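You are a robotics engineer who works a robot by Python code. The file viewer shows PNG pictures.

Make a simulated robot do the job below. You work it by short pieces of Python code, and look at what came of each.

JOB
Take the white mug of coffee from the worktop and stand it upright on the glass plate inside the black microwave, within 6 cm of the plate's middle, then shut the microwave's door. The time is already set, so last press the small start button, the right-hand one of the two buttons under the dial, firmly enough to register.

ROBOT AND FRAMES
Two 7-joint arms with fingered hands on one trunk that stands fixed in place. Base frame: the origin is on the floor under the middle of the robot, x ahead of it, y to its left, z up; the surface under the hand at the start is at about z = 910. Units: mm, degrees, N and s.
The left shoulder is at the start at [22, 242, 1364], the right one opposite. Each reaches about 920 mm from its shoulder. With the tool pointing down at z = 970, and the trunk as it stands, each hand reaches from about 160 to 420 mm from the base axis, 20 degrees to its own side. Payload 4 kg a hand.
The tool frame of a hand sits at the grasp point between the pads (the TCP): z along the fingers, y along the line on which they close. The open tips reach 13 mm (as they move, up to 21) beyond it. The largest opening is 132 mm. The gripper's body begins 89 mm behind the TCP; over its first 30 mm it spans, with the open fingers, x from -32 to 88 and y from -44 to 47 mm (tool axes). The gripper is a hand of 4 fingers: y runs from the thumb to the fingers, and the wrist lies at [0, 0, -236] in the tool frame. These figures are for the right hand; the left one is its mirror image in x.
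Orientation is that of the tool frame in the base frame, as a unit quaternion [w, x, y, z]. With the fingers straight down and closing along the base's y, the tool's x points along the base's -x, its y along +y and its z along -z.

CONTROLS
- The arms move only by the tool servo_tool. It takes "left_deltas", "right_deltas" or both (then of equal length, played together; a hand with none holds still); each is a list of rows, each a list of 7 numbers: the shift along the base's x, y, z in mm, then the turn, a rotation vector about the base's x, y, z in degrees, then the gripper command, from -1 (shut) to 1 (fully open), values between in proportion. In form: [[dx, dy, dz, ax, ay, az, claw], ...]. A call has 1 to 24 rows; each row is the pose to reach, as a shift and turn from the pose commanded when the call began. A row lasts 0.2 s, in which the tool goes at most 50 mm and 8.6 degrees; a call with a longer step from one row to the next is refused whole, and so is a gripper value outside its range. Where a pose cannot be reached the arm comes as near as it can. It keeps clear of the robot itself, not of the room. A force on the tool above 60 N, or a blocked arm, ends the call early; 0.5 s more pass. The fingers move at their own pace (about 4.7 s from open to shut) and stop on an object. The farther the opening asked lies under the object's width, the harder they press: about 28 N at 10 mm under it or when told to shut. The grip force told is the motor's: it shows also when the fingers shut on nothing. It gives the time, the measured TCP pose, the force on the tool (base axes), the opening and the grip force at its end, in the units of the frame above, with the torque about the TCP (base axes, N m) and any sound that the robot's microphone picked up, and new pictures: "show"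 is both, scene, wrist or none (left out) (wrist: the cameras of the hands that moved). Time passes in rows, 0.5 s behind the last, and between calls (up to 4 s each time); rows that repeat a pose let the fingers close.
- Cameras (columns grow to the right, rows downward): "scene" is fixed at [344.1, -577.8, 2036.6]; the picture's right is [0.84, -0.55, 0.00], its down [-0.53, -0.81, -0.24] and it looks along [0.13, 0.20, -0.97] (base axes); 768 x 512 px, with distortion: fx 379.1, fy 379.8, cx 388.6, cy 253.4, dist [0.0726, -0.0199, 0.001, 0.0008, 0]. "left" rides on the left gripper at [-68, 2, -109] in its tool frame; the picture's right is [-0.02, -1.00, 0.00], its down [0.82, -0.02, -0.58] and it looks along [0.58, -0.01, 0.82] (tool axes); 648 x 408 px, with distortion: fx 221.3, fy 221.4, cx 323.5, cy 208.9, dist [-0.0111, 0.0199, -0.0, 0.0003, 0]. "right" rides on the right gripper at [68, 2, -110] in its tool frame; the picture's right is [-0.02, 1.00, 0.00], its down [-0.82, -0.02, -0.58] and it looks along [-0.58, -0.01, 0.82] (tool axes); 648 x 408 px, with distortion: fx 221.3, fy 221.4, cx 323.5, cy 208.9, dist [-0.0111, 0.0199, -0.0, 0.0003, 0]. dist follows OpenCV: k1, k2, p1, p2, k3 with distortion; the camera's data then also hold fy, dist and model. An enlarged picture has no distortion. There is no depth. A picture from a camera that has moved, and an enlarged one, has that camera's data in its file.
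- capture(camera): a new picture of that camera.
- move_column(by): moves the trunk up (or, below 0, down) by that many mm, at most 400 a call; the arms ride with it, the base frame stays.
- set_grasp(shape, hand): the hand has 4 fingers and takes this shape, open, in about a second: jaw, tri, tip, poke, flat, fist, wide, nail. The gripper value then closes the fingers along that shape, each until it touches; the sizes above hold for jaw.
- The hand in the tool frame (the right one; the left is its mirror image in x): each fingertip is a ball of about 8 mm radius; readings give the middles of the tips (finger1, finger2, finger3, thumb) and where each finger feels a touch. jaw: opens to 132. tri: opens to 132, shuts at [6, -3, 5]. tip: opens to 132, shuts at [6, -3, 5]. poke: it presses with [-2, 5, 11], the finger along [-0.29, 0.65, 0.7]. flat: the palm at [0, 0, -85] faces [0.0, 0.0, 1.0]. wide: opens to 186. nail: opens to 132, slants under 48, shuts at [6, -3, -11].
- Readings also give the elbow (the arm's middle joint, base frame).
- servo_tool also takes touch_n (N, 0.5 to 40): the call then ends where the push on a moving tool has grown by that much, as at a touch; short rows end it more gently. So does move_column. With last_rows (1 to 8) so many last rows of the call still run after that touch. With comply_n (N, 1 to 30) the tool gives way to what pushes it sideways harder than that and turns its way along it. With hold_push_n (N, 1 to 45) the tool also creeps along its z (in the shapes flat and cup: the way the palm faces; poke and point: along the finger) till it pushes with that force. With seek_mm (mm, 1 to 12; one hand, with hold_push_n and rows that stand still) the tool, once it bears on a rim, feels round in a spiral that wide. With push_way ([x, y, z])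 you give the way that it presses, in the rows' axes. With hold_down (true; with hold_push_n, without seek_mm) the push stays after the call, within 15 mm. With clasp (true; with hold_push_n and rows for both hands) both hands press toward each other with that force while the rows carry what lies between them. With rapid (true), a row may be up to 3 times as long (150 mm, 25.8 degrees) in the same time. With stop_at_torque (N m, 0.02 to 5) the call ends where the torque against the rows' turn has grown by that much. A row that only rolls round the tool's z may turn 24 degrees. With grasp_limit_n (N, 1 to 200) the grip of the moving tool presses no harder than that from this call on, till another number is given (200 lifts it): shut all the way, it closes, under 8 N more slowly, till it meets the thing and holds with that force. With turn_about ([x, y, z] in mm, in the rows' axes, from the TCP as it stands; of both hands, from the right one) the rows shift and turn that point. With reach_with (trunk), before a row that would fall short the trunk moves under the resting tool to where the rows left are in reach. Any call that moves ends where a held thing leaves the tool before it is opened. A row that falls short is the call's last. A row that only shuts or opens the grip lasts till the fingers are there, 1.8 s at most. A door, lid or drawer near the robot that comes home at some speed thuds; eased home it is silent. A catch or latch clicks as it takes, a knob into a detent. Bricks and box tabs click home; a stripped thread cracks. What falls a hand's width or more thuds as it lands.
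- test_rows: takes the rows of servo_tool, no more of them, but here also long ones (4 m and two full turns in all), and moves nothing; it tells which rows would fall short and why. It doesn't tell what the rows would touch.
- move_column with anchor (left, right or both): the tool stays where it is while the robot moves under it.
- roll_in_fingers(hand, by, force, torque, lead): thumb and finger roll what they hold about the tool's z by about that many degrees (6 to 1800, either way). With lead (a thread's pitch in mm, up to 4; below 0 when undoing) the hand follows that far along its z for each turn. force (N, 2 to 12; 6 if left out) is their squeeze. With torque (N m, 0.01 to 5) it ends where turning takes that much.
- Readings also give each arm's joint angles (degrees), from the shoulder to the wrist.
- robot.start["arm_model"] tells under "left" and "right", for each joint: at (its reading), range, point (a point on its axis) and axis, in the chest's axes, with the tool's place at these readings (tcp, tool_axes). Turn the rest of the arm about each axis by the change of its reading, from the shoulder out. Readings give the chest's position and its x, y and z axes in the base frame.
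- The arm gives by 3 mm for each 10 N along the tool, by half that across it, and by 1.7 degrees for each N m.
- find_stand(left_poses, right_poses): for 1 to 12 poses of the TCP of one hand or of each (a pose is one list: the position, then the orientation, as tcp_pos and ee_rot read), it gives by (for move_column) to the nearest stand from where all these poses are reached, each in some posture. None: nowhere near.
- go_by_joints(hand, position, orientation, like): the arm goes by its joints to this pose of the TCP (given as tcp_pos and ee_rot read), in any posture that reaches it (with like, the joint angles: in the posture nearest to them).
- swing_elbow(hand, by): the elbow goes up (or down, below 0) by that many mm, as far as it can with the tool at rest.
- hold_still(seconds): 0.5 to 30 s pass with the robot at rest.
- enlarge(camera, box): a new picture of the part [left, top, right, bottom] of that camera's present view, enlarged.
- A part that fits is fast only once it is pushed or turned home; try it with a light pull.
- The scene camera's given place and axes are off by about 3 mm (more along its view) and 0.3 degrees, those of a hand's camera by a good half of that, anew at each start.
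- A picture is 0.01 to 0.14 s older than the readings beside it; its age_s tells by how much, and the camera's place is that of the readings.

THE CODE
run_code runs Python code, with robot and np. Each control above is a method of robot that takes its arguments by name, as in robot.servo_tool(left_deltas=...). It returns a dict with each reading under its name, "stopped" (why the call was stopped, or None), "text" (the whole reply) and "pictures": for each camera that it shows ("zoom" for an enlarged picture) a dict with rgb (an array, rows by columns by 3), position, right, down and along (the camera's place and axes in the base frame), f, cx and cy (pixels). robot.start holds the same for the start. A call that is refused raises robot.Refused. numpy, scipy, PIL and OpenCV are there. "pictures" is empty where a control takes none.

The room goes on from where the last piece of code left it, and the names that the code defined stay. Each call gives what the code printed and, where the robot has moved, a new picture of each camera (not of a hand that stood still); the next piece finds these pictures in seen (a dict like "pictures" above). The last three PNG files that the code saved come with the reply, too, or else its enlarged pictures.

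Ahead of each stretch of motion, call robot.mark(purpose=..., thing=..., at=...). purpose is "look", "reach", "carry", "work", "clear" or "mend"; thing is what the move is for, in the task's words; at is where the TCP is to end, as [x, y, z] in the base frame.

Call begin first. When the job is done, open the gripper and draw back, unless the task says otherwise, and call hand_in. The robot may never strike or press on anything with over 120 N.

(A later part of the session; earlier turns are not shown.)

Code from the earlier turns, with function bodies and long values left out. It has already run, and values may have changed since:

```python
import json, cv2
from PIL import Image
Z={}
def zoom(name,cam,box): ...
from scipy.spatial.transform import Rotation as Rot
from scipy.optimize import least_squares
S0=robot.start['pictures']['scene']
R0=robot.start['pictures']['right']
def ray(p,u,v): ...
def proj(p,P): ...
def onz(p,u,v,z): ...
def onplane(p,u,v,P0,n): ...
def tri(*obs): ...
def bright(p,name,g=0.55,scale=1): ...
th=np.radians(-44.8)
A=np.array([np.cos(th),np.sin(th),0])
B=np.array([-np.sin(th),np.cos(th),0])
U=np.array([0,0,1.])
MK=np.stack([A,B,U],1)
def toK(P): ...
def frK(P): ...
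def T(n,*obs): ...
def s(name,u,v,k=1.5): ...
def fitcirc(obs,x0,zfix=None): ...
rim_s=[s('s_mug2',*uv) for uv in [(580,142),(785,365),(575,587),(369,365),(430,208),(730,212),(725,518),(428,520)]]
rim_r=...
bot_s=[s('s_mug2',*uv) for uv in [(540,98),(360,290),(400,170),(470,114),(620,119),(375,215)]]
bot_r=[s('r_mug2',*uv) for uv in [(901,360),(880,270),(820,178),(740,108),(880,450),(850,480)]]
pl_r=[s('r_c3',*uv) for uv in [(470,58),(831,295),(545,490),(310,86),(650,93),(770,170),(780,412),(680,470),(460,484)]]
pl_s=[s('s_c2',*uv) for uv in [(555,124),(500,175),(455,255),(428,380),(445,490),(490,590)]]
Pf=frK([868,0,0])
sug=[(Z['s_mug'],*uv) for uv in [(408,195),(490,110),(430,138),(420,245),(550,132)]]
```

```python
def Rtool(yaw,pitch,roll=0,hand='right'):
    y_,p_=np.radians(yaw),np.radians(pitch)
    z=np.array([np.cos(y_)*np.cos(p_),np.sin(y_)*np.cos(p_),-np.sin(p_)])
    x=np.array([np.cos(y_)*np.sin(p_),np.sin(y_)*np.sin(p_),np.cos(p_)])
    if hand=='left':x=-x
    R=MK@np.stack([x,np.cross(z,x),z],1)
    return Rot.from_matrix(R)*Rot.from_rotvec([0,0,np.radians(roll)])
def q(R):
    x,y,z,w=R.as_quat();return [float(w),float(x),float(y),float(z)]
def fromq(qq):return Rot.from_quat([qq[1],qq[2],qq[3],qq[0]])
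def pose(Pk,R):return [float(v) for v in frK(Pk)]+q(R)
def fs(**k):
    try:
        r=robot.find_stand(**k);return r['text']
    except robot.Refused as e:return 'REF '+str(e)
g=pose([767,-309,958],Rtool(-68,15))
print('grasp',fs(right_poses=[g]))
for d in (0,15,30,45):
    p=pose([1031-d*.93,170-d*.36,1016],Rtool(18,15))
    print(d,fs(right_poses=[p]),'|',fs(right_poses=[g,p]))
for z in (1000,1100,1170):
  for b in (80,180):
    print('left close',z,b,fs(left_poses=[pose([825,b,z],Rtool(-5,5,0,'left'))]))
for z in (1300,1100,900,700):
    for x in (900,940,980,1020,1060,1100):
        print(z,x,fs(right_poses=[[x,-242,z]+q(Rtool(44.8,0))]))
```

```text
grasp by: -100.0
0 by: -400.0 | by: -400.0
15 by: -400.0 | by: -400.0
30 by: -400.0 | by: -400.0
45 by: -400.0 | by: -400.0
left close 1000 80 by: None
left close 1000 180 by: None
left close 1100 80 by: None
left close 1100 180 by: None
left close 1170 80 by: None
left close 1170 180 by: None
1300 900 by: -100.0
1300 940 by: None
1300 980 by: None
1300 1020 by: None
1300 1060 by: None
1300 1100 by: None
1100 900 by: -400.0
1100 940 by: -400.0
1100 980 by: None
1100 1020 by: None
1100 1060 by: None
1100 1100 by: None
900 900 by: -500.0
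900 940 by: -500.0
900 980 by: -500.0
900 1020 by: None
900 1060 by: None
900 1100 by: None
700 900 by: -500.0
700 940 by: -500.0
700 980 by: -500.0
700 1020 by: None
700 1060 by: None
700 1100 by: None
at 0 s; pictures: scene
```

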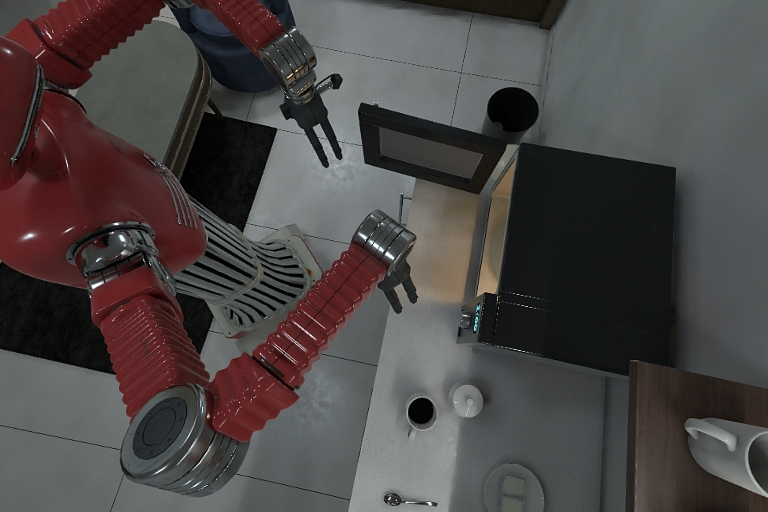

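```python
import time
AM=robot.start['arm_model']
def fk(hand,qs,chest_p,chest_R):
    m=AM[hand];R=np.eye(3);t=np.zeros(3);pts=[]
    for i in range(7):
        p=np.array(m['point'][i]);a=np.array(m['axis'][i]);a=a/np.linalg.norm(a)
        pts.append(R@p+t)
        Ri=Rot.from_rotvec(a*np.radians(qs[i]-m['at'][i])).as_matrix()
        t=R@(p-Ri@p)+t;R=R@Ri
    tcp=R@np.array(m['tcp'])+t;Rt=R@np.array(m['tool_axes']).T
    return chest_R@tcp+chest_p,chest_R@Rt,np.array(pts)@chest_R.T+chest_p
cp0=np.array(robot.start['chest position']);cR0=np.array(robot.start['chest axes']).T
for h in ('left','right'):
    a,b,c=fk(h,robot.start[h+'_joint angles'],cp0,cR0);print(h,a,robot.start[h+'_tcp_pos']);print(toK(c))
for e in (2,10,20,30,40,60):
    qq=list(AM['right']['at']);qq[3]=e;c=fk('right',qq,cp0,cR0)[2];print(e,np.linalg.norm(c[5]-c[1]))
t0=time.time()
for z in (1364,1250,1150,1050,950,850,700):
    out=[]
    for x in range(780,1021,15):
        out.append((x,robot.find_stand(right_poses=[[x,-242,z]+q(Rtool(44.8,0))])['by']))
    print(z,[(x,b) for i,(x,b) in enumerate(out) if i==len(out)-1 or out[i+1][1]!=b],round(time.time()-t0))
    if time.time()-t0>100:break
```

```text
left [ 456.3  -76.1 1240.4] [466.2, -77.3, 1234.5]
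[[-104.2  137.6 1364.8]
 [-154.9  188.7 1364.9]
 [ -87.3  266.8 1388.7]
 [  93.4  429.  1446. ]
 [ 195.4  393.7 1460.4]
 [ 376.2  266.1 1476.8]
 [ 376.6  266.4 1421.8]]
right [ 407.7 -448.7 1279.4] [417.0, -450.8, 1273.8]
[[ 135.8 -104.4 1364.8]
 [ 186.5 -155.5 1364.8]
 [ 256.8 -210.1 1422.5]
 [ 440.2 -313.4 1556.3]
 [ 509.7 -229.6 1554.2]
 [ 604.6  -32.7 1515.8]
 [ 604.8  -32.3 1460.8]]
2 680.9043193986515
10 682.7212588105232
20 680.3230897012711
30 672.755687532615
40 660.0768740633386
60 619.8111930138027
1364 [(900, 0.0), (1020, None)] 1
1250 [(795, 0.0), (810, -100.0), (915, -200.0), (1020, None)] 2
1150 [(795, -100.0), (825, -200.0), (915, -300.0), (945, -400.0), (1020, None)] 3
1050 [(810, -200.0), (840, -300.0), (870, -400.0), (975, -500.0), (1020, None)] 4
950 [(780, -200.0), (825, -300.0), (870, -400.0), (1005, -500.0), (1020, None)] 6
850 [(795, -300.0), (855, -400.0), (1005, -500.0), (1020, None)] 7
700 [(810, -400.0), (990, -500.0), (1020, None)] 8
at 0 s; pictures: scene
```

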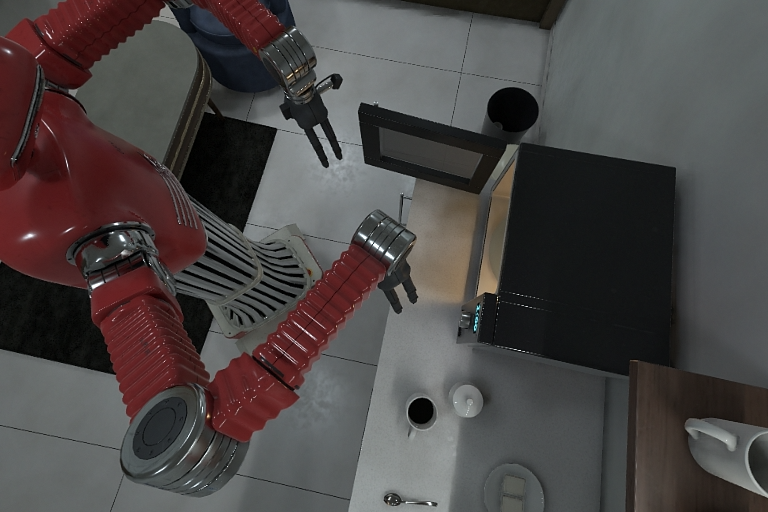

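```python
p=zoom('s_lh','scene',[240,15,400,175])
im=p['rgb'].astype(float)/255;im=((im/np.percentile(im,99.5)).clip(0,1)**.55*255).astype(np.uint8)
im=cv2.resize(im,None,fx=2,fy=2,interpolation=cv2.INTER_CUBIC)
Lp=np.array(robot.start['left_tcp_pos']);LR=fromq(robot.start['left_ee_rot'])
for x in range(-120,81,20):
    for z in range(0,-301,-20):
        uv=proj(p,Lp+LR.apply([x,0,z]))[0]*2+.5
        cv2.circle(im,(int(uv[0]),int(uv[1])),3 if (x%100==0 and z%100==0) else 2,(255,0,0) if (x%100==0 or z%100==0) else (0,200,0),-1)
Image.fromarray(im).save('a.png')
def rows_to(hand,poses,claws,cur):
    P0,R0_=cur
    return [[*map(float,P-P0),*map(float,np.degrees((R*R0_.inv()).as_rotvec())),float(c)] for (P,R),c in zip(poses,claws)]
CUR={h:(np.array(robot.start[h+'_tcp_pos']),fromq(robot.start[h+'_ee_rot'])) for h in ('left','right')}
for dz in (200,250,300):
    ps=[(frK([700,-150,1010+dz]),Rtool(-68,15)),(frK([767,-309,958+dz]),Rtool(-68,15)),(frK([740,-250,1030+dz]),Rtool(-60,15)),(frK([720,40,1035+dz]),Rtool(0,15)),(frK([850,120,1035+dz]),Rtool(15,15)),(frK([1000,160,1035+dz]),Rtool(18,15)),(frK([1031,170,1016+dz]),Rtool(18,15)),(frK([1045,175,1016+dz]),Rtool(18,15))]
    print(dz,robot.test_rows(right_deltas=rows_to('right',ps,[1]*len(ps),CUR['right']))['text'])
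```

```text
s_lh (512, 768, 3) 1250.2 607.3 767.0
200 right hand would fall short: row 6, 7, 8 (row 6: joint 1, 2 at its end (1 is at the shoulder); short by 25.0 mm and 0.0 degrees; the last pose is in reach with the trunk moved by -150.0 mm; with reach_with the robot looks for a place from which the rows are in reach)
right fingertips at the last pose, as now bent (base frame): [[838.0, -681.0, 1234.0], [830.0, -677.0, 1200.0], [897.0, -545.0, 1199.0], [905.0, -549.0, 1234.0]]
250 right hand would fall short: row 7, 8 (row 7: joint 1, 2 at its end (1 is at the shoulder); short by 39.0 mm and 0.0 degrees; no clear posture reaches the last pose from here; with reach_with the robot looks for a place from which the rows are in reach)
right fingertips at the last pose, as now bent (base frame): [[838.0, -681.0, 1284.0], [830.0, -677.0, 1250.0], [897.0, -545.0, 1249.0], [905.0, -549.0, 1284.0]]
300 right hand would fall short: row 7, 8 (row 7: joint 1, 2 at its end (1 is at the shoulder); short by 25.0 mm and 0.0 degrees; no clear posture reaches the last pose from here; with reach_with the robot looks for a place from which the rows are in reach)
right fingertips at the last pose, as now bent (base frame): [[838.0, -681.0, 1334.0], [830.0, -677.0, 1300.0], [897.0, -545.0, 1299.0], [905.0, -549.0, 1334.0]]
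at 0 s; pictures: scene, a.png
```

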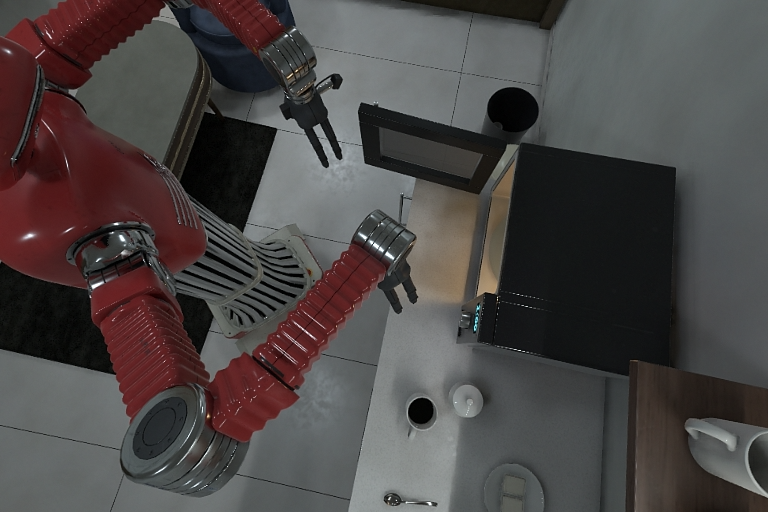

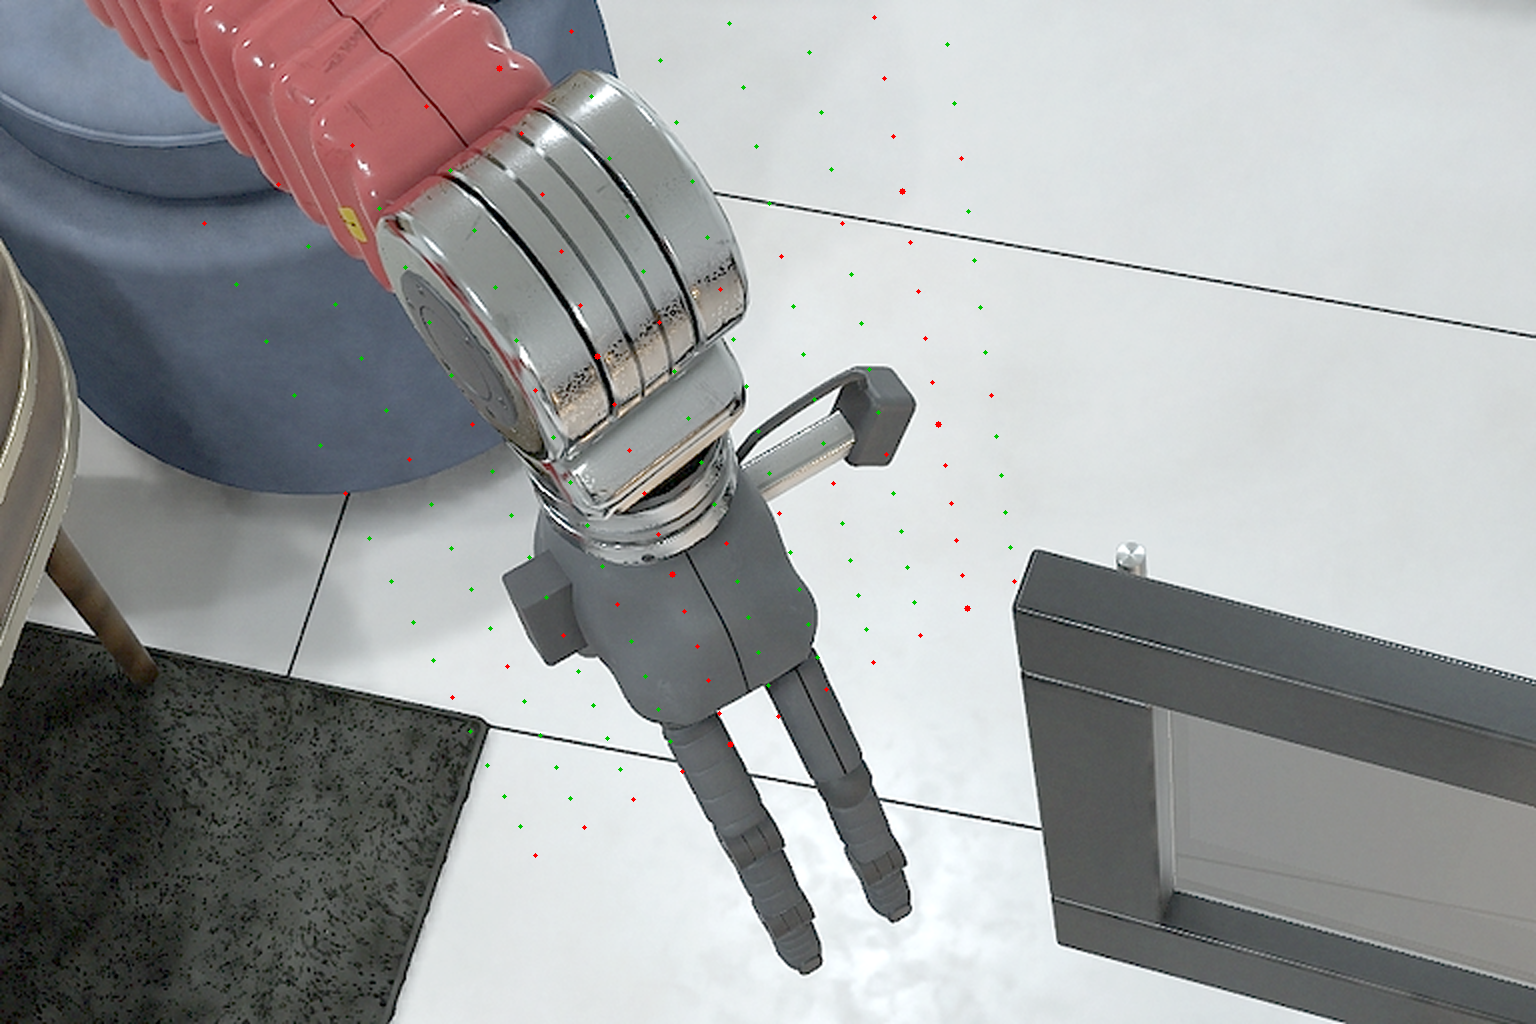

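```python
rng=np.array(AM['right']['range'])
def swivel(c):
    S,E,W=c[1],c[3],c[5];d=(W-S)/np.linalg.norm(W-S);e=(E-S)-((E-S)@d)*d
    dn=-U+(U@d)*d;dn/=np.linalg.norm(dn);rt=np.cross(d,U);rt/=np.linalg.norm(rt)
    return np.degrees(np.arctan2(e@rt,e@dn))
def ik(P,R,sw,q0,cp,cR):
    def res(qs):
        a,b,c=fk('right',qs,cp,cR)
        return np.r_[a-P,np.degrees(Rot.from_matrix(b@R.as_matrix().T).as_rotvec())*4,(swivel(c)-sw)*.5]
    r=least_squares(res,np.clip(q0,rng[:,0]+1,rng[:,1]-1),bounds=(rng[:,0],rng[:,1]));return r.x,np.linalg.norm(r.fun)
cpA=cp0+np.array([9.5,-1.5,-5.7])
YAW,PIT=-60,13
Rg=Rtool(YAW,PIT);zg=Rg.apply([0,0,1])
mug=np.array([767,-309,961.])
Pg=frK(mug)-3*zg
Ppre=Pg-105*zg+U*22
print('pre',toK(Ppre),Ppre)
np.random.seed(0);sols=[]
for i in range(25):
    x,e=ik(Ppre+U*200,Rg,35,np.random.uniform(rng[:,0],rng[:,1]),cpA,cR0)
    if e<.5 and not any(np.abs(x-y).max()<2 for y in sols):sols.append(x)
q_start=np.array(robot.start['right_joint angles'])
for x in sols:
    print('sol',x,'delta',x-q_start)
    for t in np.linspace(0,1,7):
        a,b,c=fk('right',q_start+(x-q_start)*t,cpA,cR0);print('   ',toK(a),'wr',toK(c[5]),'el',toK(c[3]))
```

```text
pre [ 714.4 -217.9 1007.3] [ 353.4 -658.  1007.3]
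at 0 s; pictures: none, as the robot has not moved
```

```python
def allsol(P,R,sw,cp,cR,n=14,tol=.5):
    sols=[];best=(None,1e9)
    for i in range(n):
        x,e=ik(P,R,sw,np.random.uniform(rng[:,0],rng[:,1]),cp,cR)
        if e<best[1]:best=(x,e)
        if e<tol and not any(np.abs(x-y).max()<2 for y in sols):sols.append(x)
    return sols,best
print('start swivel',swivel(fk('right',q_start,cpA,cR0)[2]))
for sw in (0,15,35,60,90,120,150):
    print(sw,*allsol(Ppre+U*200,Rg,sw,cpA,cR0))
```

```text
start swivel 117.46226320283223
0 [array([ 22.6,  10.7,  24.7, 110.9, -72.4, -91. , 133.4]), array([ 22.6,  10.7,  24.7, 110.9, 107.6,  91. , -46.6])] (array([ 22.6,  10.7,  24.7, 110.9, -72.4, -91. , 133.4]), np.float64(2.8622464144067987e-13))
15 [array([  18.2,   21.9,   16.7,  110.9,  -63.9, -102.9,  138.2]), array([ 18.2,  21.9,  16.7, 110.9, 116.1, 102.9, -41.8])] (array([ 18.2,  21.9,  16.7, 110.9, 116.1, 102.9, -41.8]), np.float64(3.212720436117095e-13))
35 [] (array([ 14.9,  34.9,   8. , 110.9, 127.6, 115. , -33.8]), np.float64(1.588996292985054))
60 [] (array([ 14.3,  35.6,   7.7, 111.1, 128.3, 115. , -33. ]), np.float64(13.837051346976708))
90 [] (array([ -44.9,  117.6,   15. ,  111.1, -128.4,  115. ,   53.5]), np.float64(18.484412422895634))
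120 [] (array([ -45.2,  118.4,   14.6,  110.9, -127.7,  115. ,   54.4]), np.float64(3.7468387904125353))
150 [array([ -42.1,  136.3,   -1.8,  110.9, -112.8,   98.5,   64.5]), array([ -42.1,  136.3,   -1.8,  110.9,   67.2,  -98.5, -115.5])] (array([ -42.1,  136.3,   -1.8,  110.9, -112.8,   98.5,   64.5]), np.float64(3.104341521907665e-13))
at 0 s; pictures: none, as the robot has not moved
```

```python
print('spoon',toK(onz(S0,393,499,915)),toK(onz(S0,436,504,915)),'plate',toK(onz(S0,514,495,920)))
print('handle',[toK(onz(*s('s_mug2',420,717),z)) for z in (950,962,975)])
YAW,PIT=72,13
Rg=Rtool(YAW,PIT);zg=Rg.apply([0,0,1])
Pg=frK(mug)-5*zg
Ppre=Pg-35*zg+U*80
print('pre',toK(Ppre),Ppre)
for sw in (45,70):
    sols,best=allsol(Ppre+U*200,Rg,sw,cpA,cR0)
    for x in sols:
        print(sw,'sol',x,'delta',x-q_start)
        for t in np.linspace(0,1,7):
            a,b,c=fk('right',q_start+(x-q_start)*t,cpA,cR0);print('   ',toK(a),'wr',toK(c[5]),'el',toK(c[3]))
cpB=cpA+np.array([10,0,-200]);cRB=Rot.from_rotvec([0,np.radians(2),0]).as_matrix()@cR0
for sw in (20,50,75):
    x=np.array([20,70,20,60,0,60,0.])
    for Pk,yw in [(toK(Pg),72),([750,-200,1035],65),([740,0,1040],40),([850,105,1040],25),([1015,163,1020],21)]:
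        x,e=ik(frK(Pk),Rtool(yw,PIT),sw,x,cpB,cRB);print(sw,Pk,x,round(e,1),toK(fk('right',x,cpB,cRB)[2][3]))
```

```text
spoon [ 736.8 -534.3  915. ] [ 846.7 -522.6  915. ] plate [1036.9 -459.6  920. ]
handle [array([ 753. , -387.9,  950. ]), array([ 751.9, -385.4,  962. ]), array([ 750.7, -382.8,  975. ])]
pre [ 755.  -346.1 1050. ] [ 291.8 -777.5 1050. ]
45 sol [ 150.9  114.5 -107.1   49.1  -55.5   96.8 -168.1] delta [ 161.7   -9.2 -118.6  -56.4    2.9   17.2 -277.6]
    [ 613.3  -25.5 1273.7] wr [ 612.4  -27.1 1510.1] el [ 448.  -307.8 1550.6]
    [ 673.8 -127.4 1361.9] wr [ 637.2 -166.  1592.3] el [ 392.1 -378.5 1545. ]
    [ 695.5 -243.8 1403.7] wr [ 632.3 -323.8 1616.9] el [ 347.3 -437.  1500.9]
    [ 699.1 -340.1 1390. ] wr [ 618.4 -463.5 1574.7] el [ 323.6 -472.4 1431.6]
    [ 705.5 -390.5 1338.8] wr [ 617.4 -554.5 1484.5] el [ 325.7 -479.6 1355.1]
    [ 724.7 -388.2 1282.5] wr [ 640.2 -585.2 1382.2] el [ 351.4 -460.6 1290. ]
    [ 755.  -346.1 1250. ] wr [ 683.8 -565.1 1303.2] el [ 393.  -423.1 1250.4]
45 sol [ -29.1   65.5   72.9   49.1  -55.6   96.8 -168.1] delta [ -18.3  -58.2   61.4  -56.4    2.8   17.2 -277.6]
    [ 613.3  -25.5 1273.7] wr [ 612.4  -27.1 1510.1] el [ 448.  -307.8 1550.6]
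    [ 650.   -10.1 1302.3] wr [ 656.6  -65.1 1532.1] el [ 465.2 -329.6 1501.5]
    [ 689.9  -25.8 1327.7] wr [ 700.4 -132.9 1538.1] el [ 472.3 -351.1 1449.8]
    [ 728.8  -73.1 1340.1] wr [ 735.6 -226.6 1519.8] el [ 468.6 -371.9 1397.1]
    [ 759.  -147.9 1332.5] wr [ 751.2 -338.  1472.7] el [ 454.  -391.4 1345.1]
    [ 770.6 -242.5 1301.8] wr [ 736.5 -455.5 1398.3] el [ 428.7 -408.8 1295.6]
    [ 755.  -346.1 1250. ] wr [ 683.8 -565.1 1303.2] el [ 393.  -423.1 1250.4]
45 sol [ 150.9  114.5 -107.1   49.1  124.5  -96.8   11.9] delta [ 161.7   -9.2 -118.6  -56.4  182.9 -176.4  -97.6]
    [ 613.3  -25.5 1273.7] wr [ 612.4  -27.1 1510.1] el [ 448.  -307.8 1550.6]
    [ 687.9   16.2 1450.4] wr [ 637.2 -166.  1592.3] el [ 392.1 -378.5 1545. ]
    [ 790.7 -154.2 1661.4] wr [ 632.2 -323.8 1616.9] el [ 347.3 -437.  1500.9]
    [ 838.6 -465.1 1660.6] wr [ 618.4 -463.5 1574.8] el [ 323.6 -472.4 1431.6]
    [ 838.9 -619.2 1433.1] wr [ 617.4 -554.5 1484.5] el [ 325.7 -479.6 1355.1]
    [ 817.1 -512.7 1243.1] wr [ 640.2 -585.2 1382.2] el [ 351.4 -460.6 1290. ]
    [ 755.  -346.1 1250. ] wr [ 683.8 -565.1 1303.2] el [ 393.  -423.1 1250.4]
70 sol [ 126.5  111.5 -107.6   49.1  146.7  -89.3    4.2] delta [ 137.3  -12.2 -119.1  -56.4  205.1 -168.9 -105.3]
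    [ 613.3  -25.5 1273.7] wr [ 612.4  -27.1 1510.1] el [ 448.  -307.8 1550.6]
    [ 680.6   25.4 1418.1] wr [ 649.9 -155.5 1567. ] el [ 403.1 -370.  1543.3]
    [ 810.2 -115.1 1598.5] wr [ 660.9 -297.5 1580.6] el [ 366.5 -422.1 1508.1]
    [ 887.  -395.6 1594.7] wr [ 657.9 -424.7 1544.2] el [ 344.5 -457.2 1453.8]
    [ 877.5 -547.3 1394.9] wr [ 655.7 -515.  1469.9] el [ 340.2 -471.7 1392. ]
    [ 824.6 -472.4 1232.1] wr [ 663.7 -559.8 1381.5] el [ 353.  -466.4 1334.6]
    [ 755.  -346.1 1250. ] wr [ 683.8 -565.1 1303.2] el [ 378.8 -445.5 1291.4]
70 sol [-53.5  68.5  72.4  49.1 146.7 -89.3   4.2] delta [ -42.7  -55.2   60.9  -56.4  205.1 -168.9 -105.3]
    [ 613.3  -25.5 1273.7] wr [ 612.4  -27.1 1510.1] el [ 448.  -307.8 1550.6]
    [ 630.6  133.5 1367.5] wr [ 663.6  -55.1 1506. ] el [ 472.  -321.  1499.1]
    [ 783.6  112.9 1505.8] wr [ 714.3 -112.4 1488.3] el [ 481.5 -339.3 1446.2]
    [ 952.2  -72.8 1483.1] wr [ 754.  -198.5 1454.6] el [ 476.2 -362.4 1395.7]
    [ 978.6 -245.2 1317.2] wr [ 769.5 -309.  1407. ] el [ 456.5 -389.  1351. ]
    [ 879.9 -304.7 1206.1] wr [ 748.6 -435.5 1352.9] el [ 423.4 -417.4 1315.4]
    [ 755.  -346.1 1250. ] wr [ 683.8 -565.1 1303.2] el [ 378.8 -445.5 1291.4]
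20 [ 765.5 -313.6  962.1] [  -1.3   55.2   70.7   48.9  -81.   103.8 -171.5] 0.0 [ 416.5 -362.   980.8]
20 [750, -200, 1035] [  -2.2   43.2   67.2   89.   -83.    87.9 -142.5] 0.0 [ 381.2 -334.4  920.1]
20 [740, 0, 1040] [   5.5   27.8   37.6  125.3 -135.9   64.6  -97.7] 0.0 [ 357.8 -243.2  856.4]
20 [850, 105, 1040] [  26.8   35.     8.3  102.9 -164.    55.9  -73.1] 15.0 [ 450.5 -186.5  909.7]
20 [1015, 163, 1020] [  60.4   34.3  -16.7   47.2 -164.    28.8  -72.2] 14.2 [ 526.6  -91.  1026.2]
50 [ 765.5 -313.6  962.1] [ -15.8   57.4   64.6   51.6  -63.7   94.5 -172. ] 7.2 [ 393.3 -393.   995.8]
50 [750, -200, 1035] [ -29.4   51.5   65.1   89.   -60.7   67.3 -149.4] 0.0 [ 342.1 -417.6  983.6]
50 [740, 0, 1040] [ -13.5   48.8   33.8  125.3 -137.9   45.5  -73.3] 0.0 [ 371.2 -365.   940.1]
50 [850, 105, 1040] [  27.7   51.9   -7.4  102.9 -164.    53.   -50.9] 13.0 [ 482.4 -252.5  971.7]
50 [1015, 163, 1020] [  66.1   41.7  -41.9   47.8 -164.    27.8  -48.9] 8.4 [ 540.2 -116.8 1056. ]
75 [ 765.5 -313.6  962.1] [ -22.9   58.3   62.9   53.8  -56.5   90.1 -172. ] 16.6 [ 382.8 -406.8 1005.9]
75 [750, -200, 1035] [ -56.4   58.3   68.7   89.   -36.5   53.6 -163.1] 0.0 [ 329.7 -460.4 1065.8]
75 [740, 0, 1040] [ -66.    75.    54.4  123.6  -15.4  -25.6 -172. ] 28.5 [ 406.5 -429.5 1117.4]
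75 [850, 105, 1040] [ -66.   107.9   53.3  103.7    4.9  -47.1 -168.7] 15.4 [ 525.2 -284.9 1190.3]
75 [1015, 163, 1020] [ -66.   141.9   21.2   57.7    9.2  -22.6 -131.8] 42.5 [ 544.7  -97.5 1236.7]
at 0 s; pictures: none, as the robot has not moved
```

```python
print('shelf corner',[toK(onz(S0,638,361,z)) for z in (1350,1450,1550,1650)])
def jpath(q0,q1,cp,cR,n=21):
    P=np.array([fk('right',q0+(q1-q0)*t,cp,cR)[0] for t in np.linspace(0,1,n)])
    d=P[-1]-P[0];tt=np.clip((P-P[0])@d/(d@d),0,1);dev=np.linalg.norm(P-P[0]-tt[:,None]*d,axis=1)
    return toK(P),dev.max(),np.linalg.norm(np.diff(P,axis=0),axis=1).sum()
goal=toK(Ppre+U*200);st=toK(CUR['right'][0]);out=[]
for fr in (0.4,0.6,0.8,1.0):
  for yw,pt in ((72,13),(72,35),(90,13),(90,35),(110,25)):
    for sw in (15,30,50):
        Pk=st+(goal-st)*fr
        x,e=ik(frK(Pk),Rtool(yw,pt),sw,np.array([-25,55,65,80,120,-70,30.]),cpA,cR0)
        if e>.5 or x[5]>0:continue
        P,dev,L=jpath(q_start,x,cpA,cR0)
        print(fr,yw,pt,sw,x,'dev %.0f len %.0f tot %.0f amax %.0f zmin %.0f'%(dev,L,L+np.linalg.norm(goal-Pk),P[:,0].max(),P[:,2].min()))
```

```text
shelf corner [array([1069.1, -103.8, 1350. ]), array([1008.2, -113. , 1450. ]), array([ 947.4, -122.3, 1550. ]), array([ 886.5, -131.6, 1650. ])]
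0.4 72 13 15 [ -1.5  37.5  68.2 104.9  98.2 -94.6  47.8] dev 382 len 1133 tot 1343 amax 846 zmin 1264
0.4 72 13 30 [-15.3  41.9  67.3 104.9 106.9 -82.6  45.2] dev 343 len 1050 tot 1260 amax 842 zmin 1264
0.4 72 13 50 [-35.2  47.7  68.5 104.9 120.1 -67.6  38.4] dev 293 len 963 tot 1173 amax 831 zmin 1264
0.4 72 35 15 [   5.8   46.6   62.   106.1   85.7 -110.8   57. ] dev 405 len 1163 tot 1373 amax 846 zmin 1264
0.4 72 35 30 [-10.   51.9  64.4 106.1  94.1 -98.4  57. ] dev 368 len 1083 tot 1294 amax 843 zmin 1264
0.4 72 35 50 [-34.8  57.7  71.9 106.1 105.4 -82.1  54.2] dev 319 len 997 tot 1207 amax 834 zmin 1264
0.4 90 13 15 [   5.4   45.2   61.8   88.1  107.1 -107.6   38. ] dev 410 len 1219 tot 1429 amax 895 zmin 1264
0.4 90 13 30 [ -7.6  50.   60.2  88.1 116.6 -97.6  33.9] dev 376 len 1141 tot 1352 amax 895 zmin 1264
0.4 90 13 50 [-27.1  56.7  61.   88.1 130.4 -85.6  25.9] dev 334 len 1060 tot 1270 amax 889 zmin 1256
0.4 90 35 30 [  -2.1   57.2   56.7   92.1  102.4 -108.1   41.7] dev 395 len 1153 tot 1363 amax 885 zmin 1264
0.4 90 35 50 [-26.8  64.2  63.8  92.1 114.8 -94.   36.9] dev 351 len 1068 tot 1278 amax 880 zmin 1264
0.4 110 25 50 [  -7.2   68.9   43.1   72.1  126.6 -108.1   18.1] dev 385 len 1171 tot 1382 amax 935 zmin 1252
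0.6 72 13 15 [ -2.6  43.5  72.5  90.9 100.5 -99.2  39.7] dev 413 len 1228 tot 1368 amax 884 zmin 1260
0.6 72 13 30 [-16.5  46.7  71.4  90.9 110.5 -88.5  36.7] dev 376 len 1145 tot 1286 amax 887 zmin 1260
0.6 72 13 50 [-36.2  51.1  71.7  90.9 125.  -75.5  29.8] dev 326 len 1060 tot 1200 amax 883 zmin 1257
0.6 72 35 15 [   3.3   51.3   67.1   93.3   85.9 -112.7   46.8] dev 434 len 1254 tot 1394 amax 880 zmin 1260
0.6 72 35 30 [ -13.    55.2   69.5   93.3   95.8 -101.4   46.6] dev 398 len 1172 tot 1312 amax 884 zmin 1260
0.6 72 35 50 [-37.9  59.4  76.2  93.3 108.8 -86.7  43.4] dev 345 len 1083 tot 1224 amax 883 zmin 1260
0.6 90 13 15 [   5.7   52.4   64.4   71.7  106.5 -113.7   28.9] dev 448 len 1328 tot 1468 amax 929 zmin 1260
0.6 90 13 30 [  -7.2   56.2   62.5   71.7  117.2 -105.3   25.4] dev 414 len 1249 tot 1389 amax 936 zmin 1260
0.6 90 13 50 [-26.5  61.4  62.5  71.7 131.9 -95.3  18.4] dev 371 len 1166 tot 1306 amax 937 zmin 1245
0.6 90 35 30 [  -3.6   61.9   60.1   77.5  101.5 -112.8   30.9] dev 426 len 1251 tot 1391 amax 923 zmin 1260
0.6 90 35 50 [ -28.8   67.3   67.    77.5  115.5 -100.5   26.6] dev 383 len 1163 tot 1303 amax 927 zmin 1258
0.8 72 13 15 [  -3.3   51.2   75.6   73.5  100.8 -103.9   30.1] dev 450 len 1333 tot 1403 amax 920 zmin 1255
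0.8 72 13 30 [-17.   53.4  74.1  73.5 112.1 -95.   27.4] dev 411 len 1250 tot 1320 amax 931 zmin 1255
0.8 72 13 50 [-36.2  56.7  73.6  73.5 127.9 -84.2  21.3] dev 363 len 1164 tot 1234 amax 935 zmin 1247
0.8 72 35 15 [   1.7   57.6   70.7   77.4   84.2 -114.4   35.3] dev 466 len 1354 tot 1424 amax 910 zmin 1255
0.8 72 35 30 [ -14.9   60.4   72.9   77.4   95.6 -104.6   35.3] dev 430 len 1269 tot 1339 amax 922 zmin 1255
0.8 72 35 50 [-39.7  63.4  78.9  77.4 110.5 -92.   32.3] dev 379 len 1177 tot 1247 amax 930 zmin 1255
0.8 90 13 30 [  -2.7   65.7   60.3   48.2  114.5 -114.    13.2] dev 462 len 1388 tot 1459 amax 969 zmin 1253
0.8 90 13 50 [ -20.4   69.7   58.4   48.2  130.9 -106.9    8.3] dev 421 len 1297 tot 1367 amax 984 zmin 1236
0.8 90 35 50 [ -27.    73.3   66.2   57.9  113.8 -107.7   14.3] dev 422 len 1274 tot 1345 amax 969 zmin 1250
1.0 72 13 15 [  -2.9   62.3   76.9   49.1   98.3 -108.7   16.7] dev 497 len 1469 tot 1469 amax 951 zmin 1250
1.0 72 13 30 [ -15.7   63.8   74.5   49.1  111.4 -102.5   15. ] dev 461 len 1382 tot 1382 amax 970 zmin 1250
1.0 72 13 50 [-33.7  66.1  72.6  49.1 128.8 -95.1  10.6] dev 414 len 1291 tot 1291 amax 983 zmin 1237
1.0 72 35 15 [   2.    66.5   71.9   56.    80.2 -115.    20.9] dev 507 len 1477 tot 1477 amax 933 zmin 1250
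1.0 72 35 30 [ -14.8   68.5   74.1   56.    93.4 -107.8   21.4] dev 469 len 1387 tot 1387 amax 956 zmin 1250
1.0 72 35 50 [-40.1  70.6  80.   56.  110.4 -98.3  19.3] dev 420 len 1288 tot 1288 amax 976 zmin 1248
at 0 s; pictures: none, as the robot has not moved
```

```python
from scipy.optimize import minimize
def fkfast(qs):
    m=AM['right'];R=np.eye(3);t=np.zeros(3)
    for i in range(7):
        a=AX[i];an=np.radians(qs[i]-m['at'][i]);Ri=np.eye(3)+np.sin(an)*KX[i]+(1-np.cos(an))*KX2[i]
        t=R@(PT[i]-Ri@PT[i])+t;R=R@Ri
    return R@TC+t,R
AX=[np.array(a)/np.linalg.norm(a) for a in AM['right']['axis']];PT=np.array(AM['right']['point']);TC=np.array(AM['right']['tcp'])
KX=[np.array([[0,-a[2],a[1]],[a[2],0,-a[0]],[-a[1],a[0],0]]) for a in AX];KX2=[k@k for k in KX]
def seglen(a,b,n=8):
    F=[fkfast(a+(b-a)*t) for t in np.linspace(0,1,n)]
    L=sum(np.linalg.norm(F[i+1][0]-F[i][0]) for i in range(n-1))
    W=sum(np.degrees(np.arccos(np.clip((np.trace(F[i+1][1]@F[i][1].T)-1)/2,-1,1))) for i in range(n-1))
    return L,W
print('direct turn',np.degrees((Rg*CUR['right'][1].inv()).magnitude()))
RES={}
for sw in (40,60):
    qg,e=ik(Ppre+U*200,Rg,sw,np.array([-25,65,72,50,120,-97,12.]),cpA,cR0)
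    def cost(v):
        a=seglen(q_start,v);b=seglen(v,qg);return a[0]+b[0]+2.5*(a[1]+b[1])+.3*(np.linalg.norm(v-q_start)+np.linalg.norm(v-qg))
    r=minimize(cost,np.array([-20,80,30,110,20,0,70.]),bounds=[(l+12,h-12) for l,h in rng],method='L-BFGS-B',options=dict(maxiter=60,eps=1e-3))
    v=r.x;RES[sw]=(v,qg);print(sw,'via',v,'goal',qg,seglen(q_start,v),seglen(v,qg))
    for a,b in ((q_start,v),(v,qg)):
        P,dev,L=jpath(a,b,cpA,cR0,7);print('dev',dev)
        for t in np.linspace(0,1,5):
            p_,R_,c=fk('right',a+(b-a)*t,cpA,cR0);print('   ',toK(p_),'wr',toK(c[5]),'el',toK(c[3]),'sw %.0f'%swivel(c))
P,dev,L=jpath(q_start,np.array([18.2,21.9,16.7,110.9,-63.9,-102.9,138.2]),cpA,cR0);print('opt1',dev,L)
```

```text
direct turn 158.79151458101265
40 via [ 74.1 111.9 -95.2 132.   -2.2 -23.6  77.1] goal [-24.5  64.9  73.4  49.1 120.1 -98.6  13. ] (np.float64(169.30288054798592), np.float64(111.56516473714665)) (np.float64(542.1473131171804), np.float64(141.75780010980577))
dev 39.02361664938665
    [ 613.3  -25.5 1273.7] wr [ 612.4  -27.1 1510.1] el [ 448.  -307.8 1550.6] sw 117
    [ 610.2   -6.9 1261.5] wr [ 609.6 -116.7 1470.8] el [ 410.7 -369.1 1535.5] sw 117
    [ 633.2    3.6 1268.1] wr [ 590.1 -181.3 1408.8] el [ 381.4 -418.4 1496.5] sw 114
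    [ 669.3  -14.8 1255.6] wr [ 556.9 -206.1 1336.9] el [ 364.8 -449.7 1442.8] sw 110
    [ 681.3  -47.5 1191.4] wr [ 514.2 -193.1 1273.6] el [ 362.5 -461.3 1385.6] sw 105
dev 194.9549713616029
    [ 681.3  -47.5 1191.4] wr [ 514.2 -193.1 1273.6] el [ 362.5 -461.3 1385.6] sw 105
    [ 842.3  -88.7 1287.2] wr [ 629.6 -152.8 1367.9] el [ 430.8 -411.7 1398.1] sw 97
    [ 891.6 -133.8 1283.9] wr [ 711.5 -171.3 1432.3] el [ 467.3 -376.7 1357.3] sw 79
    [ 849.7 -197.6 1228.9] wr [ 759.6 -323.  1407.8] el [ 457.6 -378.5 1292.9] sw 57
    [ 755.  -346.1 1250. ] wr [ 683.8 -565.1 1303.2] el [ 397.3 -417.2 1243.7] sw 40
60 via [ 67.7 115.9 -90.9 132.    2.8 -13.1  74.6] goal [-43.4  67.3  72.2  49.1 137.7 -91.9   7.6] (np.float64(158.8317988773148), np.float64(106.34385045453618)) (np.float64(540.59648489195), np.float64(138.45796553021864))
dev 27.82056236143978
    [ 613.3  -25.5 1273.7] wr [ 612.4  -27.1 1510.1] el [ 448.  -307.8 1550.6] sw 117
    [ 599.4  -11.1 1258.2] wr [ 608.8 -111.4 1472. ] el [ 411.3 -363.7 1541.2] sw 118
    [ 613.1   -2.5 1259.9] wr [ 589.5 -179.6 1414.6] el [ 379.3 -412.3 1510.3] sw 116
    [ 644.6  -21.1 1245.8] wr [ 555.7 -216.  1345.5] el [ 356.3 -448.  1463.3] sw 113
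    [ 655.8  -56.1 1182.5] wr [ 511.6 -216.4 1279.2] el [ 344.7 -467.7 1407.8] sw 109
dev 185.18823288547497
    [ 655.8  -56.1 1182.5] wr [ 511.6 -216.4 1279.2] el [ 344.7 -467.7 1407.8] sw 109
    [ 822.1  -83.5 1242.6] wr [ 629.2 -168.6 1349.4] el [ 423.4 -414.3 1418.8] sw 104
    [ 870.9 -113.2 1215.7] wr [ 716.  -171.7 1384.3] el [ 463.8 -380.7 1370. ] sw 89
    [ 829.8 -176.8 1175. ] wr [ 764.2 -314.3 1355.8] el [ 449.5 -390.6 1304.8] sw 72
    [ 755.  -346.1 1250. ] wr [ 683.8 -565.1 1303.2] el [ 383.  -438.1 1273.7] sw 60
opt1 296.021727261053 876.3138328726031
at 0 s; pictures: none, as the robot has not moved
```

```python
qg=RES[40][1];Fg=fkfast(qg)
def ang(Ra,Rb):return np.degrees(np.arccos(np.clip((np.trace(Ra@Rb.T)-1)/2,-1,1)))
CAND=[]
for j6m,j5m in ((-15,10),(-25,30),(-25,60),(-35,60)):
    def cost(v):
        a=seglen(q_start,v);F=fkfast(v);return a[0]+np.linalg.norm(F[0]-Fg[0])+2.5*(a[1]+ang(F[1],Fg[1]))+.2*np.linalg.norm(v-q_start)
    r=minimize(cost,np.array([-25,60,40,120,j5m+5,j6m-2,70.]),bounds=[(-45,40),(20,68),(-30,100),(40,130),(j5m,150),(-100,j6m),(-150,150)],method='L-BFGS-B',options=dict(maxiter=80,eps=1e-3))
    v=r.x;CAND.append(v);F=fkfast(v);print('via',v,seglen(q_start,v),np.linalg.norm(F[0]-Fg[0]),ang(F[1],Fg[1]),'joint seg2',seglen(v,qg))
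    for t in np.linspace(0,1,5):
        p_,R_,c=fk('right',q_start+(v-q_start)*t,cpA,cR0);print('   ',toK(p_),'wr',toK(c[5]),'el',toK(c[3]),'sw %.0f'%swivel(c))
    x=v.copy();Rv=Rot.from_matrix(R_);s0=swivel(c)
    for t in np.linspace(0,1,6)[1:]:
        x,e=ik(p_+(Ppre+U*200-p_)*t,Rot.from_rotvec((Rg*Rv.inv()).as_rotvec()*t)*Rv,s0+(40-s0)*t,x,cpA,cR0);print('      ',x,round(e,1))
```

```text
via [-20.9  68.    5.1 127.9  10.  -15.  136.2] (np.float64(319.9793353083039), np.float64(167.58287736882727)) 503.85313570134457 9.939600407739864 joint seg2 (np.float64(668.8635698236703), np.float64(116.39734151568177))
    [ 613.3  -25.5 1273.7] wr [ 612.4  -27.1 1510.1] el [ 448.  -307.8 1550.6] sw 117
    [ 554.7   75.2 1231.5] wr [ 615.5  -54.7 1419.3] el [ 469.4 -343.2 1472.9] sw 108
    [ 543.6  140.4 1247.6] wr [ 596.2  -72.8 1335.1] el [ 470.5 -370.7 1389.4] sw 99
    [ 580.8  152.4 1242.5] wr [ 558.8  -82.  1263.8] el [ 451.2 -388.9 1305.6] sw 90
    [ 605.6  128.6 1170.6] wr [ 509.2  -83.7 1209.6] el [ 412.7 -396.5 1226.9] sw 80
       [-63.   68.7  46.4 123.9 -17.7   4.2 172. ] 10.1
       [-66.   59.8  55.7 112.9 -17.6  26.1 172. ] 19.7
       [-66.   57.4  61.9  97.1 -16.9  46.7 172. ] 29.1
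       [-66.   61.3  66.5  75.6 -16.3  67.  172. ] 33.8
       [-66.   73.7  67.4  41.5 -15.8  91.1 172. ] 29.9
via [-10.9  68.    3.3 130.   30.  -25.  121.3] (np.float64(375.47882791507595), np.float64(175.64637065941284)) 514.9710166969966 8.901888320384302 joint seg2 (np.float64(636.310150536467), np.float64(92.39971230599981))
    [ 613.3  -25.5 1273.7] wr [ 612.4  -27.1 1510.1] el [ 448.  -307.8 1550.6] sw 117
    [ 548.3   91.4 1258.3] wr [ 611.5  -56.3 1431.8] el [ 465.9 -346.8 1475.2] sw 107
    [ 551.4  155.8 1304.3] wr [ 591.4  -70.6 1359.1] el [ 468.6 -372.7 1392.4] sw 97
    [ 602.9  159.7 1297.7] wr [ 556.2  -72.  1298.6] el [ 456.  -384.  1307.2] sw 86
    [ 608.   145.3 1203.2] wr [ 510.7  -64.  1254.4] el [ 428.8 -380.1 1224.8] sw 75
       [-33.8  57.3  36.7 126.1  83.4 -27.3  67.7] 0.0
       [-37.6  49.7  52.7 116.5 110.2 -43.4  41.5] 0.0
       [-35.4  48.3  62.8 101.6 120.  -61.8  31. ] 0.0
       [-31.1  52.8  69.8  81.1 122.9 -79.8  23.8] 0.0
       [-24.5  64.9  73.4  49.1 120.1 -98.6  13. ] 0.0
via [-17.6  68.   16.8 130.   60.  -25.  101.4] (np.float64(460.25836301649235), np.float64(186.0556800586094)) 502.20315951450397 1.1387066919558375 joint seg2 (np.float64(591.1660320273944), np.float64(64.72206335505928))
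    [ 613.3  -25.5 1273.7] wr [ 612.4  -27.1 1510.1] el [ 448.  -307.8 1550.6] sw 117
    [ 527.8  108.9 1284.9] wr [ 608.4  -49.9 1440.3] el [ 467.8 -344.  1475.2] sw 106
    [ 544.4  164.8 1359.5] wr [ 590.1  -66.4 1378.4] el [ 469.8 -371.  1393.7] sw 95
    [ 613.6  151.7 1344.1] wr [ 561.1  -78.1 1326.9] el [ 453.6 -387.4 1310.9] sw 84
    [ 599.6  131.2 1233.5] wr [ 524.9  -86.6 1287. ] el [ 420.2 -392.3 1231.9] sw 73
       [-34.9  57.7  43.1 124.9  97.9 -33.5  61.7] 0.0
       [-37.5  51.   56.1 114.7 115.1 -49.   42.9] 0.0
       [-35.2  49.6  64.5  99.9 121.9 -65.5  33. ] 0.0
       [-31.   53.7  70.4  79.9 123.4 -81.7  24.9] 0.0
       [-24.5  64.9  73.4  49.1 120.1 -98.6  13. ] 0.0
via [-10.3  68.   17.9 130.   60.  -35.  101.6] (np.float64(495.08055415902584), np.float64(189.1725476487398)) 491.8780095611635 6.411168502082501 joint seg2 (np.float64(565.3868222115979), np.float64(60.075678016152864))
    [ 613.3  -25.5 1273.7] wr [ 612.4  -27.1 1510.1] el [ 448.  -307.8 1550.6] sw 117
    [ 536.1  117.7 1303.8] wr [ 606.   -51.5 1453.4] el [ 465.2 -346.5 1477.1] sw 105
    [ 563.5  167.3 1395.8] wr [ 588.4  -67.6 1403.1] el [ 468.2 -372.6 1396.4] sw 93
    [ 638.3  145.1 1382.6] wr [ 562.4  -77.7 1361.1] el [ 456.8 -384.3 1313.2] sw 80
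    [ 619.1  126.4 1266. ] wr [ 530.7  -83.8 1328.2] el [ 431.7 -381.2 1232.2] sw 68
       [-30.4  58.9  45.  124.9  90.6 -38.9  69. ] 0.0
       [-34.9  52.4  57.8 114.7 110.  -51.1  47.6] 0.0
       [-33.8  50.7  65.7 100.  119.1 -66.1  35.1] 0.0
       [-30.4  54.3  71.   79.9 122.2 -81.7  25.6] 0.0
       [-24.5  64.9  73.4  49.1 120.1 -98.6  13. ] 0.0
at 0 s; pictures: none, as the robot has not moved
```

```python
def tail(dz):
    return [(Ppre+U*dz,Rg),(Pg+U*dz,Rg)]+[(frK(Pk)+U*dz,Rtool(yw,PIT)) for Pk,yw in [([750,-200,1035],65),([740,0,1040],42),([850,105,1040],27),([1010,163,1040],21),([1010,163,1020],21)]]
def tst(ps,hand='right'):
    try:return robot.test_rows(**{hand+'_deltas':rows_to(hand,ps,[1]*len(ps),CUR[hand])})
    except robot.Refused as e:return {'text':'REF '+str(e)}
r=tst(tail(200));print(r.keys());print(r['text'].split('\n')[0])
for Pk in ([700,-70,1280],[690,-120,1220],[720,-150,1280]):
  for yw in (20,45,70):
    for pt in (-15,10,35):
      for rl in (0,-60):
        R=Rtool(yw,pt,rl)
        r=tst([(frK(Pk),R)]+tail(200));print(Pk,yw,pt,rl,'turn %.0f'%(np.degrees((R*CUR['right'][1].inv()).magnitude()+(Rg*R.inv()).magnitude())),r['text'].split('\n')[0][22:150])
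```

```text
s at the shoulder); short by 27.0 mm and 46.0 degrees; another posture of t
[700, -70, 1280] 45 -15 0 turn 219 short: row 5, 6, 7, 8 (row 5: joint 5 at its end (1 is at the shoulder); short by 27.0 mm and 46.0 degrees; another posture of t
[700, -70, 1280] 45 -15 -60 turn 215 short: row 5, 6, 7, 8 (row 5: joint 5 at its end (1 is at the shoulder); short by 27.0 mm and 46.0 degrees; another posture of t
[700, -70, 1280] 45 10 0 turn 207 short: row 5, 6, 7, 8 (row 5: joint 5 at its end (1 is at the shoulder); short by 27.0 mm and 46.0 degrees; another posture of t
[700, -70, 1280] 45 10 -60 turn 195 short: row 5, 6, 7 (row 5: joint 5 at its end (1 is at the shoulder); short by 27.0 mm and 46.0 degrees; another posture of the 
[700, -70, 1280] 45 35 0 turn 215 short: row 5, 6, 7, 8 (row 5: joint 5 at its end (1 is at the shoulder); short by 27.0 mm and 46.0 degrees; another posture of t
[700, -70, 1280] 45 35 -60 turn 185 short: row 5, 6, 7 (row 5: joint 5 at its end (1 is at the shoulder); short by 27.0 mm and 46.0 degrees; another posture of the 
[700, -70, 1280] 70 -15 0 turn 193 short: row 5, 6, 7 (row 5: joint 5 at its end (1 is at the shoulder); short by 27.0 mm and 46.0 degrees; another posture of the 
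[700, -70, 1280] 70 -15 -60 turn 197 short: row 5, 6, 7 (row 5: joint 5 at its end (1 is at the shoulder); short by 27.0 mm and 46.0 degrees; another posture of the 
[700, -70, 1280] 70 10 0 turn 164 short: row 5, 6, 7 (row 5: joint 5 at its end (1 is at the shoulder); short by 27.0 mm and 46.0 degrees; another posture of the 
[700, -70, 1280] 70 10 -60 turn 177 short: row 5, 6, 7 (row 5: joint 5 at its end (1 is at the shoulder); short by 27.0 mm and 46.0 degrees; another posture of the 
[700, -70, 1280] 70 35 0 turn 180 short: row 5, 6, 7 (row 5: joint 5 at its end (1 is at the shoulder); short by 27.0 mm and 46.0 degrees; another posture of the 
[700, -70, 1280] 70 35 -60 turn 169 short: row 5, 6, 7, 8 (row 5: joint 5 at its end (1 is at the shoulder); short by 27.0 mm and 46.0 degrees; another posture of t
[690, -120, 1220] 20 -15 0 turn 224 short: row 1, 2, 3, 4, 5, 6, 7 (row 1: joint 2, 5 at its end (1 is at the shoulder); short by 28.0 mm and 34.0 degrees; another 
[690, -120, 1220] 20 -15 -60 turn 241 short: row 2, 3, 4, 5, 6, 7 (row 2: joint 6, 7 at its end (1 is at the shoulder); short by 119.0 mm and 56.0 degrees; another po
[690, -120, 1220] 20 10 0 turn 213 short: row 1, 2, 3, 4, 5, 6, 7 (row 1: joint 4, 5 at its end (1 is at the shoulder); short by 30.0 mm and 34.0 degrees; another 
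[690, -120, 1220] 20 10 -60 turn 223 short: row 5, 6, 7, 8 (row 5: joint 5 at its end (1 is at the shoulder); short by 27.0 mm and 46.0 degrees; another posture of t
[690, -120, 1220] 20 35 0 turn 214 short: row 2, 3, 4, 5, 6, 7 (row 2: joint 6 at its end (1 is at the shoulder); short by 101.0 mm and 133.0 degrees; another post
[690, -120, 1220] 20 35 -60 turn 212 short: row 5, 6, 7, 8 (row 5: joint 5 at its end (1 is at the shoulder); short by 27.0 mm and 46.0 degrees; another posture of t
[690, -120, 1220] 45 -15 0 turn 219 short: row 5, 6, 7, 8 (row 5: joint 5 at its end (1 is at the shoulder); short by 27.0 mm and 46.0 degrees; another posture of t
[690, -120, 1220] 45 -15 -60 turn 215 short: row 5, 6, 7, 8 (row 5: joint 5 at its end (1 is at the shoulder); short by 27.0 mm and 46.0 degrees; another posture of t
[690, -120, 1220] 45 10 0 turn 207 short: row 5, 6, 7 (row 5: joint 5 at its end (1 is at the shoulder); short by 27.0 mm and 46.0 degrees; another posture of the 
[690, -120, 1220] 45 10 -60 turn 195 short: row 5, 6, 7 (row 5: joint 5 at its end (1 is at the shoulder); short by 27.0 mm and 46.0 degrees; another posture of the 
[690, -120, 1220] 45 35 0 turn 215 short: row 5, 6, 7, 8 (row 5: joint 5 at its end (1 is at the shoulder); short by 27.0 mm and 46.0 degrees; another posture of t
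[690, -120, 1220] 45 35 -60 turn 185 short: row 5, 6, 7 (row 5: joint 5 at its end (1 is at the shoulder); short by 27.0 mm and 46.0 degrees; another posture of the 
[690, -120, 1220] 70 -15 0 turn 193 short: row 5, 6, 7 (row 5: joint 5 at its end (1 is at the shoulder); short by 28.0 mm and 46.0 degrees; another posture of the 
[690, -120, 1220] 70 -15 -60 turn 197 short: row 5, 6, 7 (row 5: joint 5 at its end (1 is at the shoulder); short by 27.0 mm and 46.0 degrees; another posture of the 
[690, -120, 1220] 70 10 0 turn 164 short: row 5, 6, 7 (row 5: joint 5 at its end (1 is at the shoulder); short by 27.0 mm and 46.0 degrees; another posture of the 
[690, -120, 1220] 70 10 -60 turn 177 short: row 5, 6, 7 (row 5: joint 5 at its end (1 is at the shoulder); short by 27.0 mm and 46.0 degrees; another posture of the 
[690, -120, 1220] 70 35 0 turn 180 short: row 5, 6, 7 (row 5: joint 5 at its end (1 is at the shoulder); short by 27.0 mm and 46.0 degrees; another posture of the 
[690, -120, 1220] 70 35 -60 turn 169 short: row 5, 6, 7, 8 (row 5: joint 5 at its end (1 is at the shoulder); short by 27.0 mm and 46.0 degrees; another posture of t
[720, -150, 1280] 20 -15 0 turn 224 short: row 1, 2, 3, 4, 5, 6, 7 (row 1: joint 2, 5 at its end (1 is at the shoulder); short by 38.0 mm and 39.0 degrees; another 
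[720, -150, 1280] 20 -15 -60 turn 241 short: row 5, 6, 7 (row 5: joint 5 at its end (1 is at the shoulder); short by 27.0 mm and 46.0 degrees; another posture of the 
[720, -150, 1280] 20 10 0 turn 213 short: row 1, 2, 3, 4, 5, 6, 7 (row 1: joint 5 at its end (1 is at the shoulder); short by 31.0 mm and 30.0 degrees; another pos
[720, -150, 1280] 20 10 -60 turn 223 short: row 5, 6, 7, 8 (row 5: joint 5 at its end (1 is at the shoulder); short by 27.0 mm and 46.0 degrees; another posture of t
[720, -150, 1280] 20 35 0 turn 214 short: row 2, 3, 4, 5, 6, 7 (row 2: joint 6 at its end (1 is at the shoulder); short by 92.0 mm and 142.0 degrees; another postu
[720, -150, 1280] 20 35 -60 turn 212 short: row 5, 6, 7, 8 (row 5: joint 5 at its end (1 is at the shoulder); short by 27.0 mm and 46.0 degrees; another posture of t
[720, -150, 1280] 45 -15 0 turn 219 short: row 5, 6, 7, 8 (row 5: joint 5 at its end (1 is at the shoulder); short by 27.0 mm and 46.0 degrees; another posture of t
[720, -150, 1280] 45 -15 -60 turn 215 short: row 5, 6, 7, 8 (row 5: joint 5 at its end (1 is at the shoulder); short by 27.0 mm and 46.0 degrees; another posture of t
[720, -150, 1280] 45 10 0 turn 207 short: row 5, 6, 7 (row 5: joint 5 at its end (1 is at the shoulder); short by 27.0 mm and 46.0 degrees; another posture of the 
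[720, -150, 1280] 45 10 -60 turn 195 short: row 5, 6, 7 (row 5: joint 5 at its end (1 is at the shoulder); short by 27.0 mm and 46.0 degrees; another posture of the 
[720, -150, 1280] 45 35 0 turn 215 short: row 5, 6, 7, 8 (row 5: joint 5 at its end (1 is at the shoulder); short by 27.0 mm and 46.0 degrees; another posture of t
[720, -150, 1280] 45 35 -60 turn 185 short: row 5, 6, 7 (row 5: joint 5 at its end (1 is at the shoulder); short by 27.0 mm and 46.0 degrees; another posture of the 
[720, -150, 1280] 70 -15 0 turn 193 short: row 5, 6, 7 (row 5: joint 5 at its end (1 is at the shoulder); short by 29.0 mm and 46.0 degrees; another posture of the 
[720, -150, 1280] 70 -15 -60 turn 197 short: row 5, 6, 7 (row 5: joint 5 at its end (1 is at the shoulder); short by 27.0 mm and 46.0 degrees; another posture of the 
[720, -150, 1280] 70 10 0 turn 164 short: row 5, 6, 7 (row 5: joint 5 at its end (1 is at the shoulder); short by 27.0 mm and 46.0 degrees; another posture of the 
[720, -150, 1280] 70 10 -60 turn 177 short: row 5, 6, 7 (row 5: joint 5 at its end (1 is at the shoulder); short by 27.0 mm and 46.0 degrees; another posture of the 
[720, -150, 1280] 70 35 0 turn 180 short: row 5, 6, 7 (row 5: joint 5 at its end (1 is at the shoulder); short by 27.0 mm and 46.0 degrees; another posture of the 
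[720, -150, 1280] 70 35 -60 turn 169 short: row 5, 6, 7, 8 (row 5: joint 5 at its end (1 is at the shoulder); short by 27.0 mm and 46.0 degrees; another posture of t
at 0 s; pictures: scene
```

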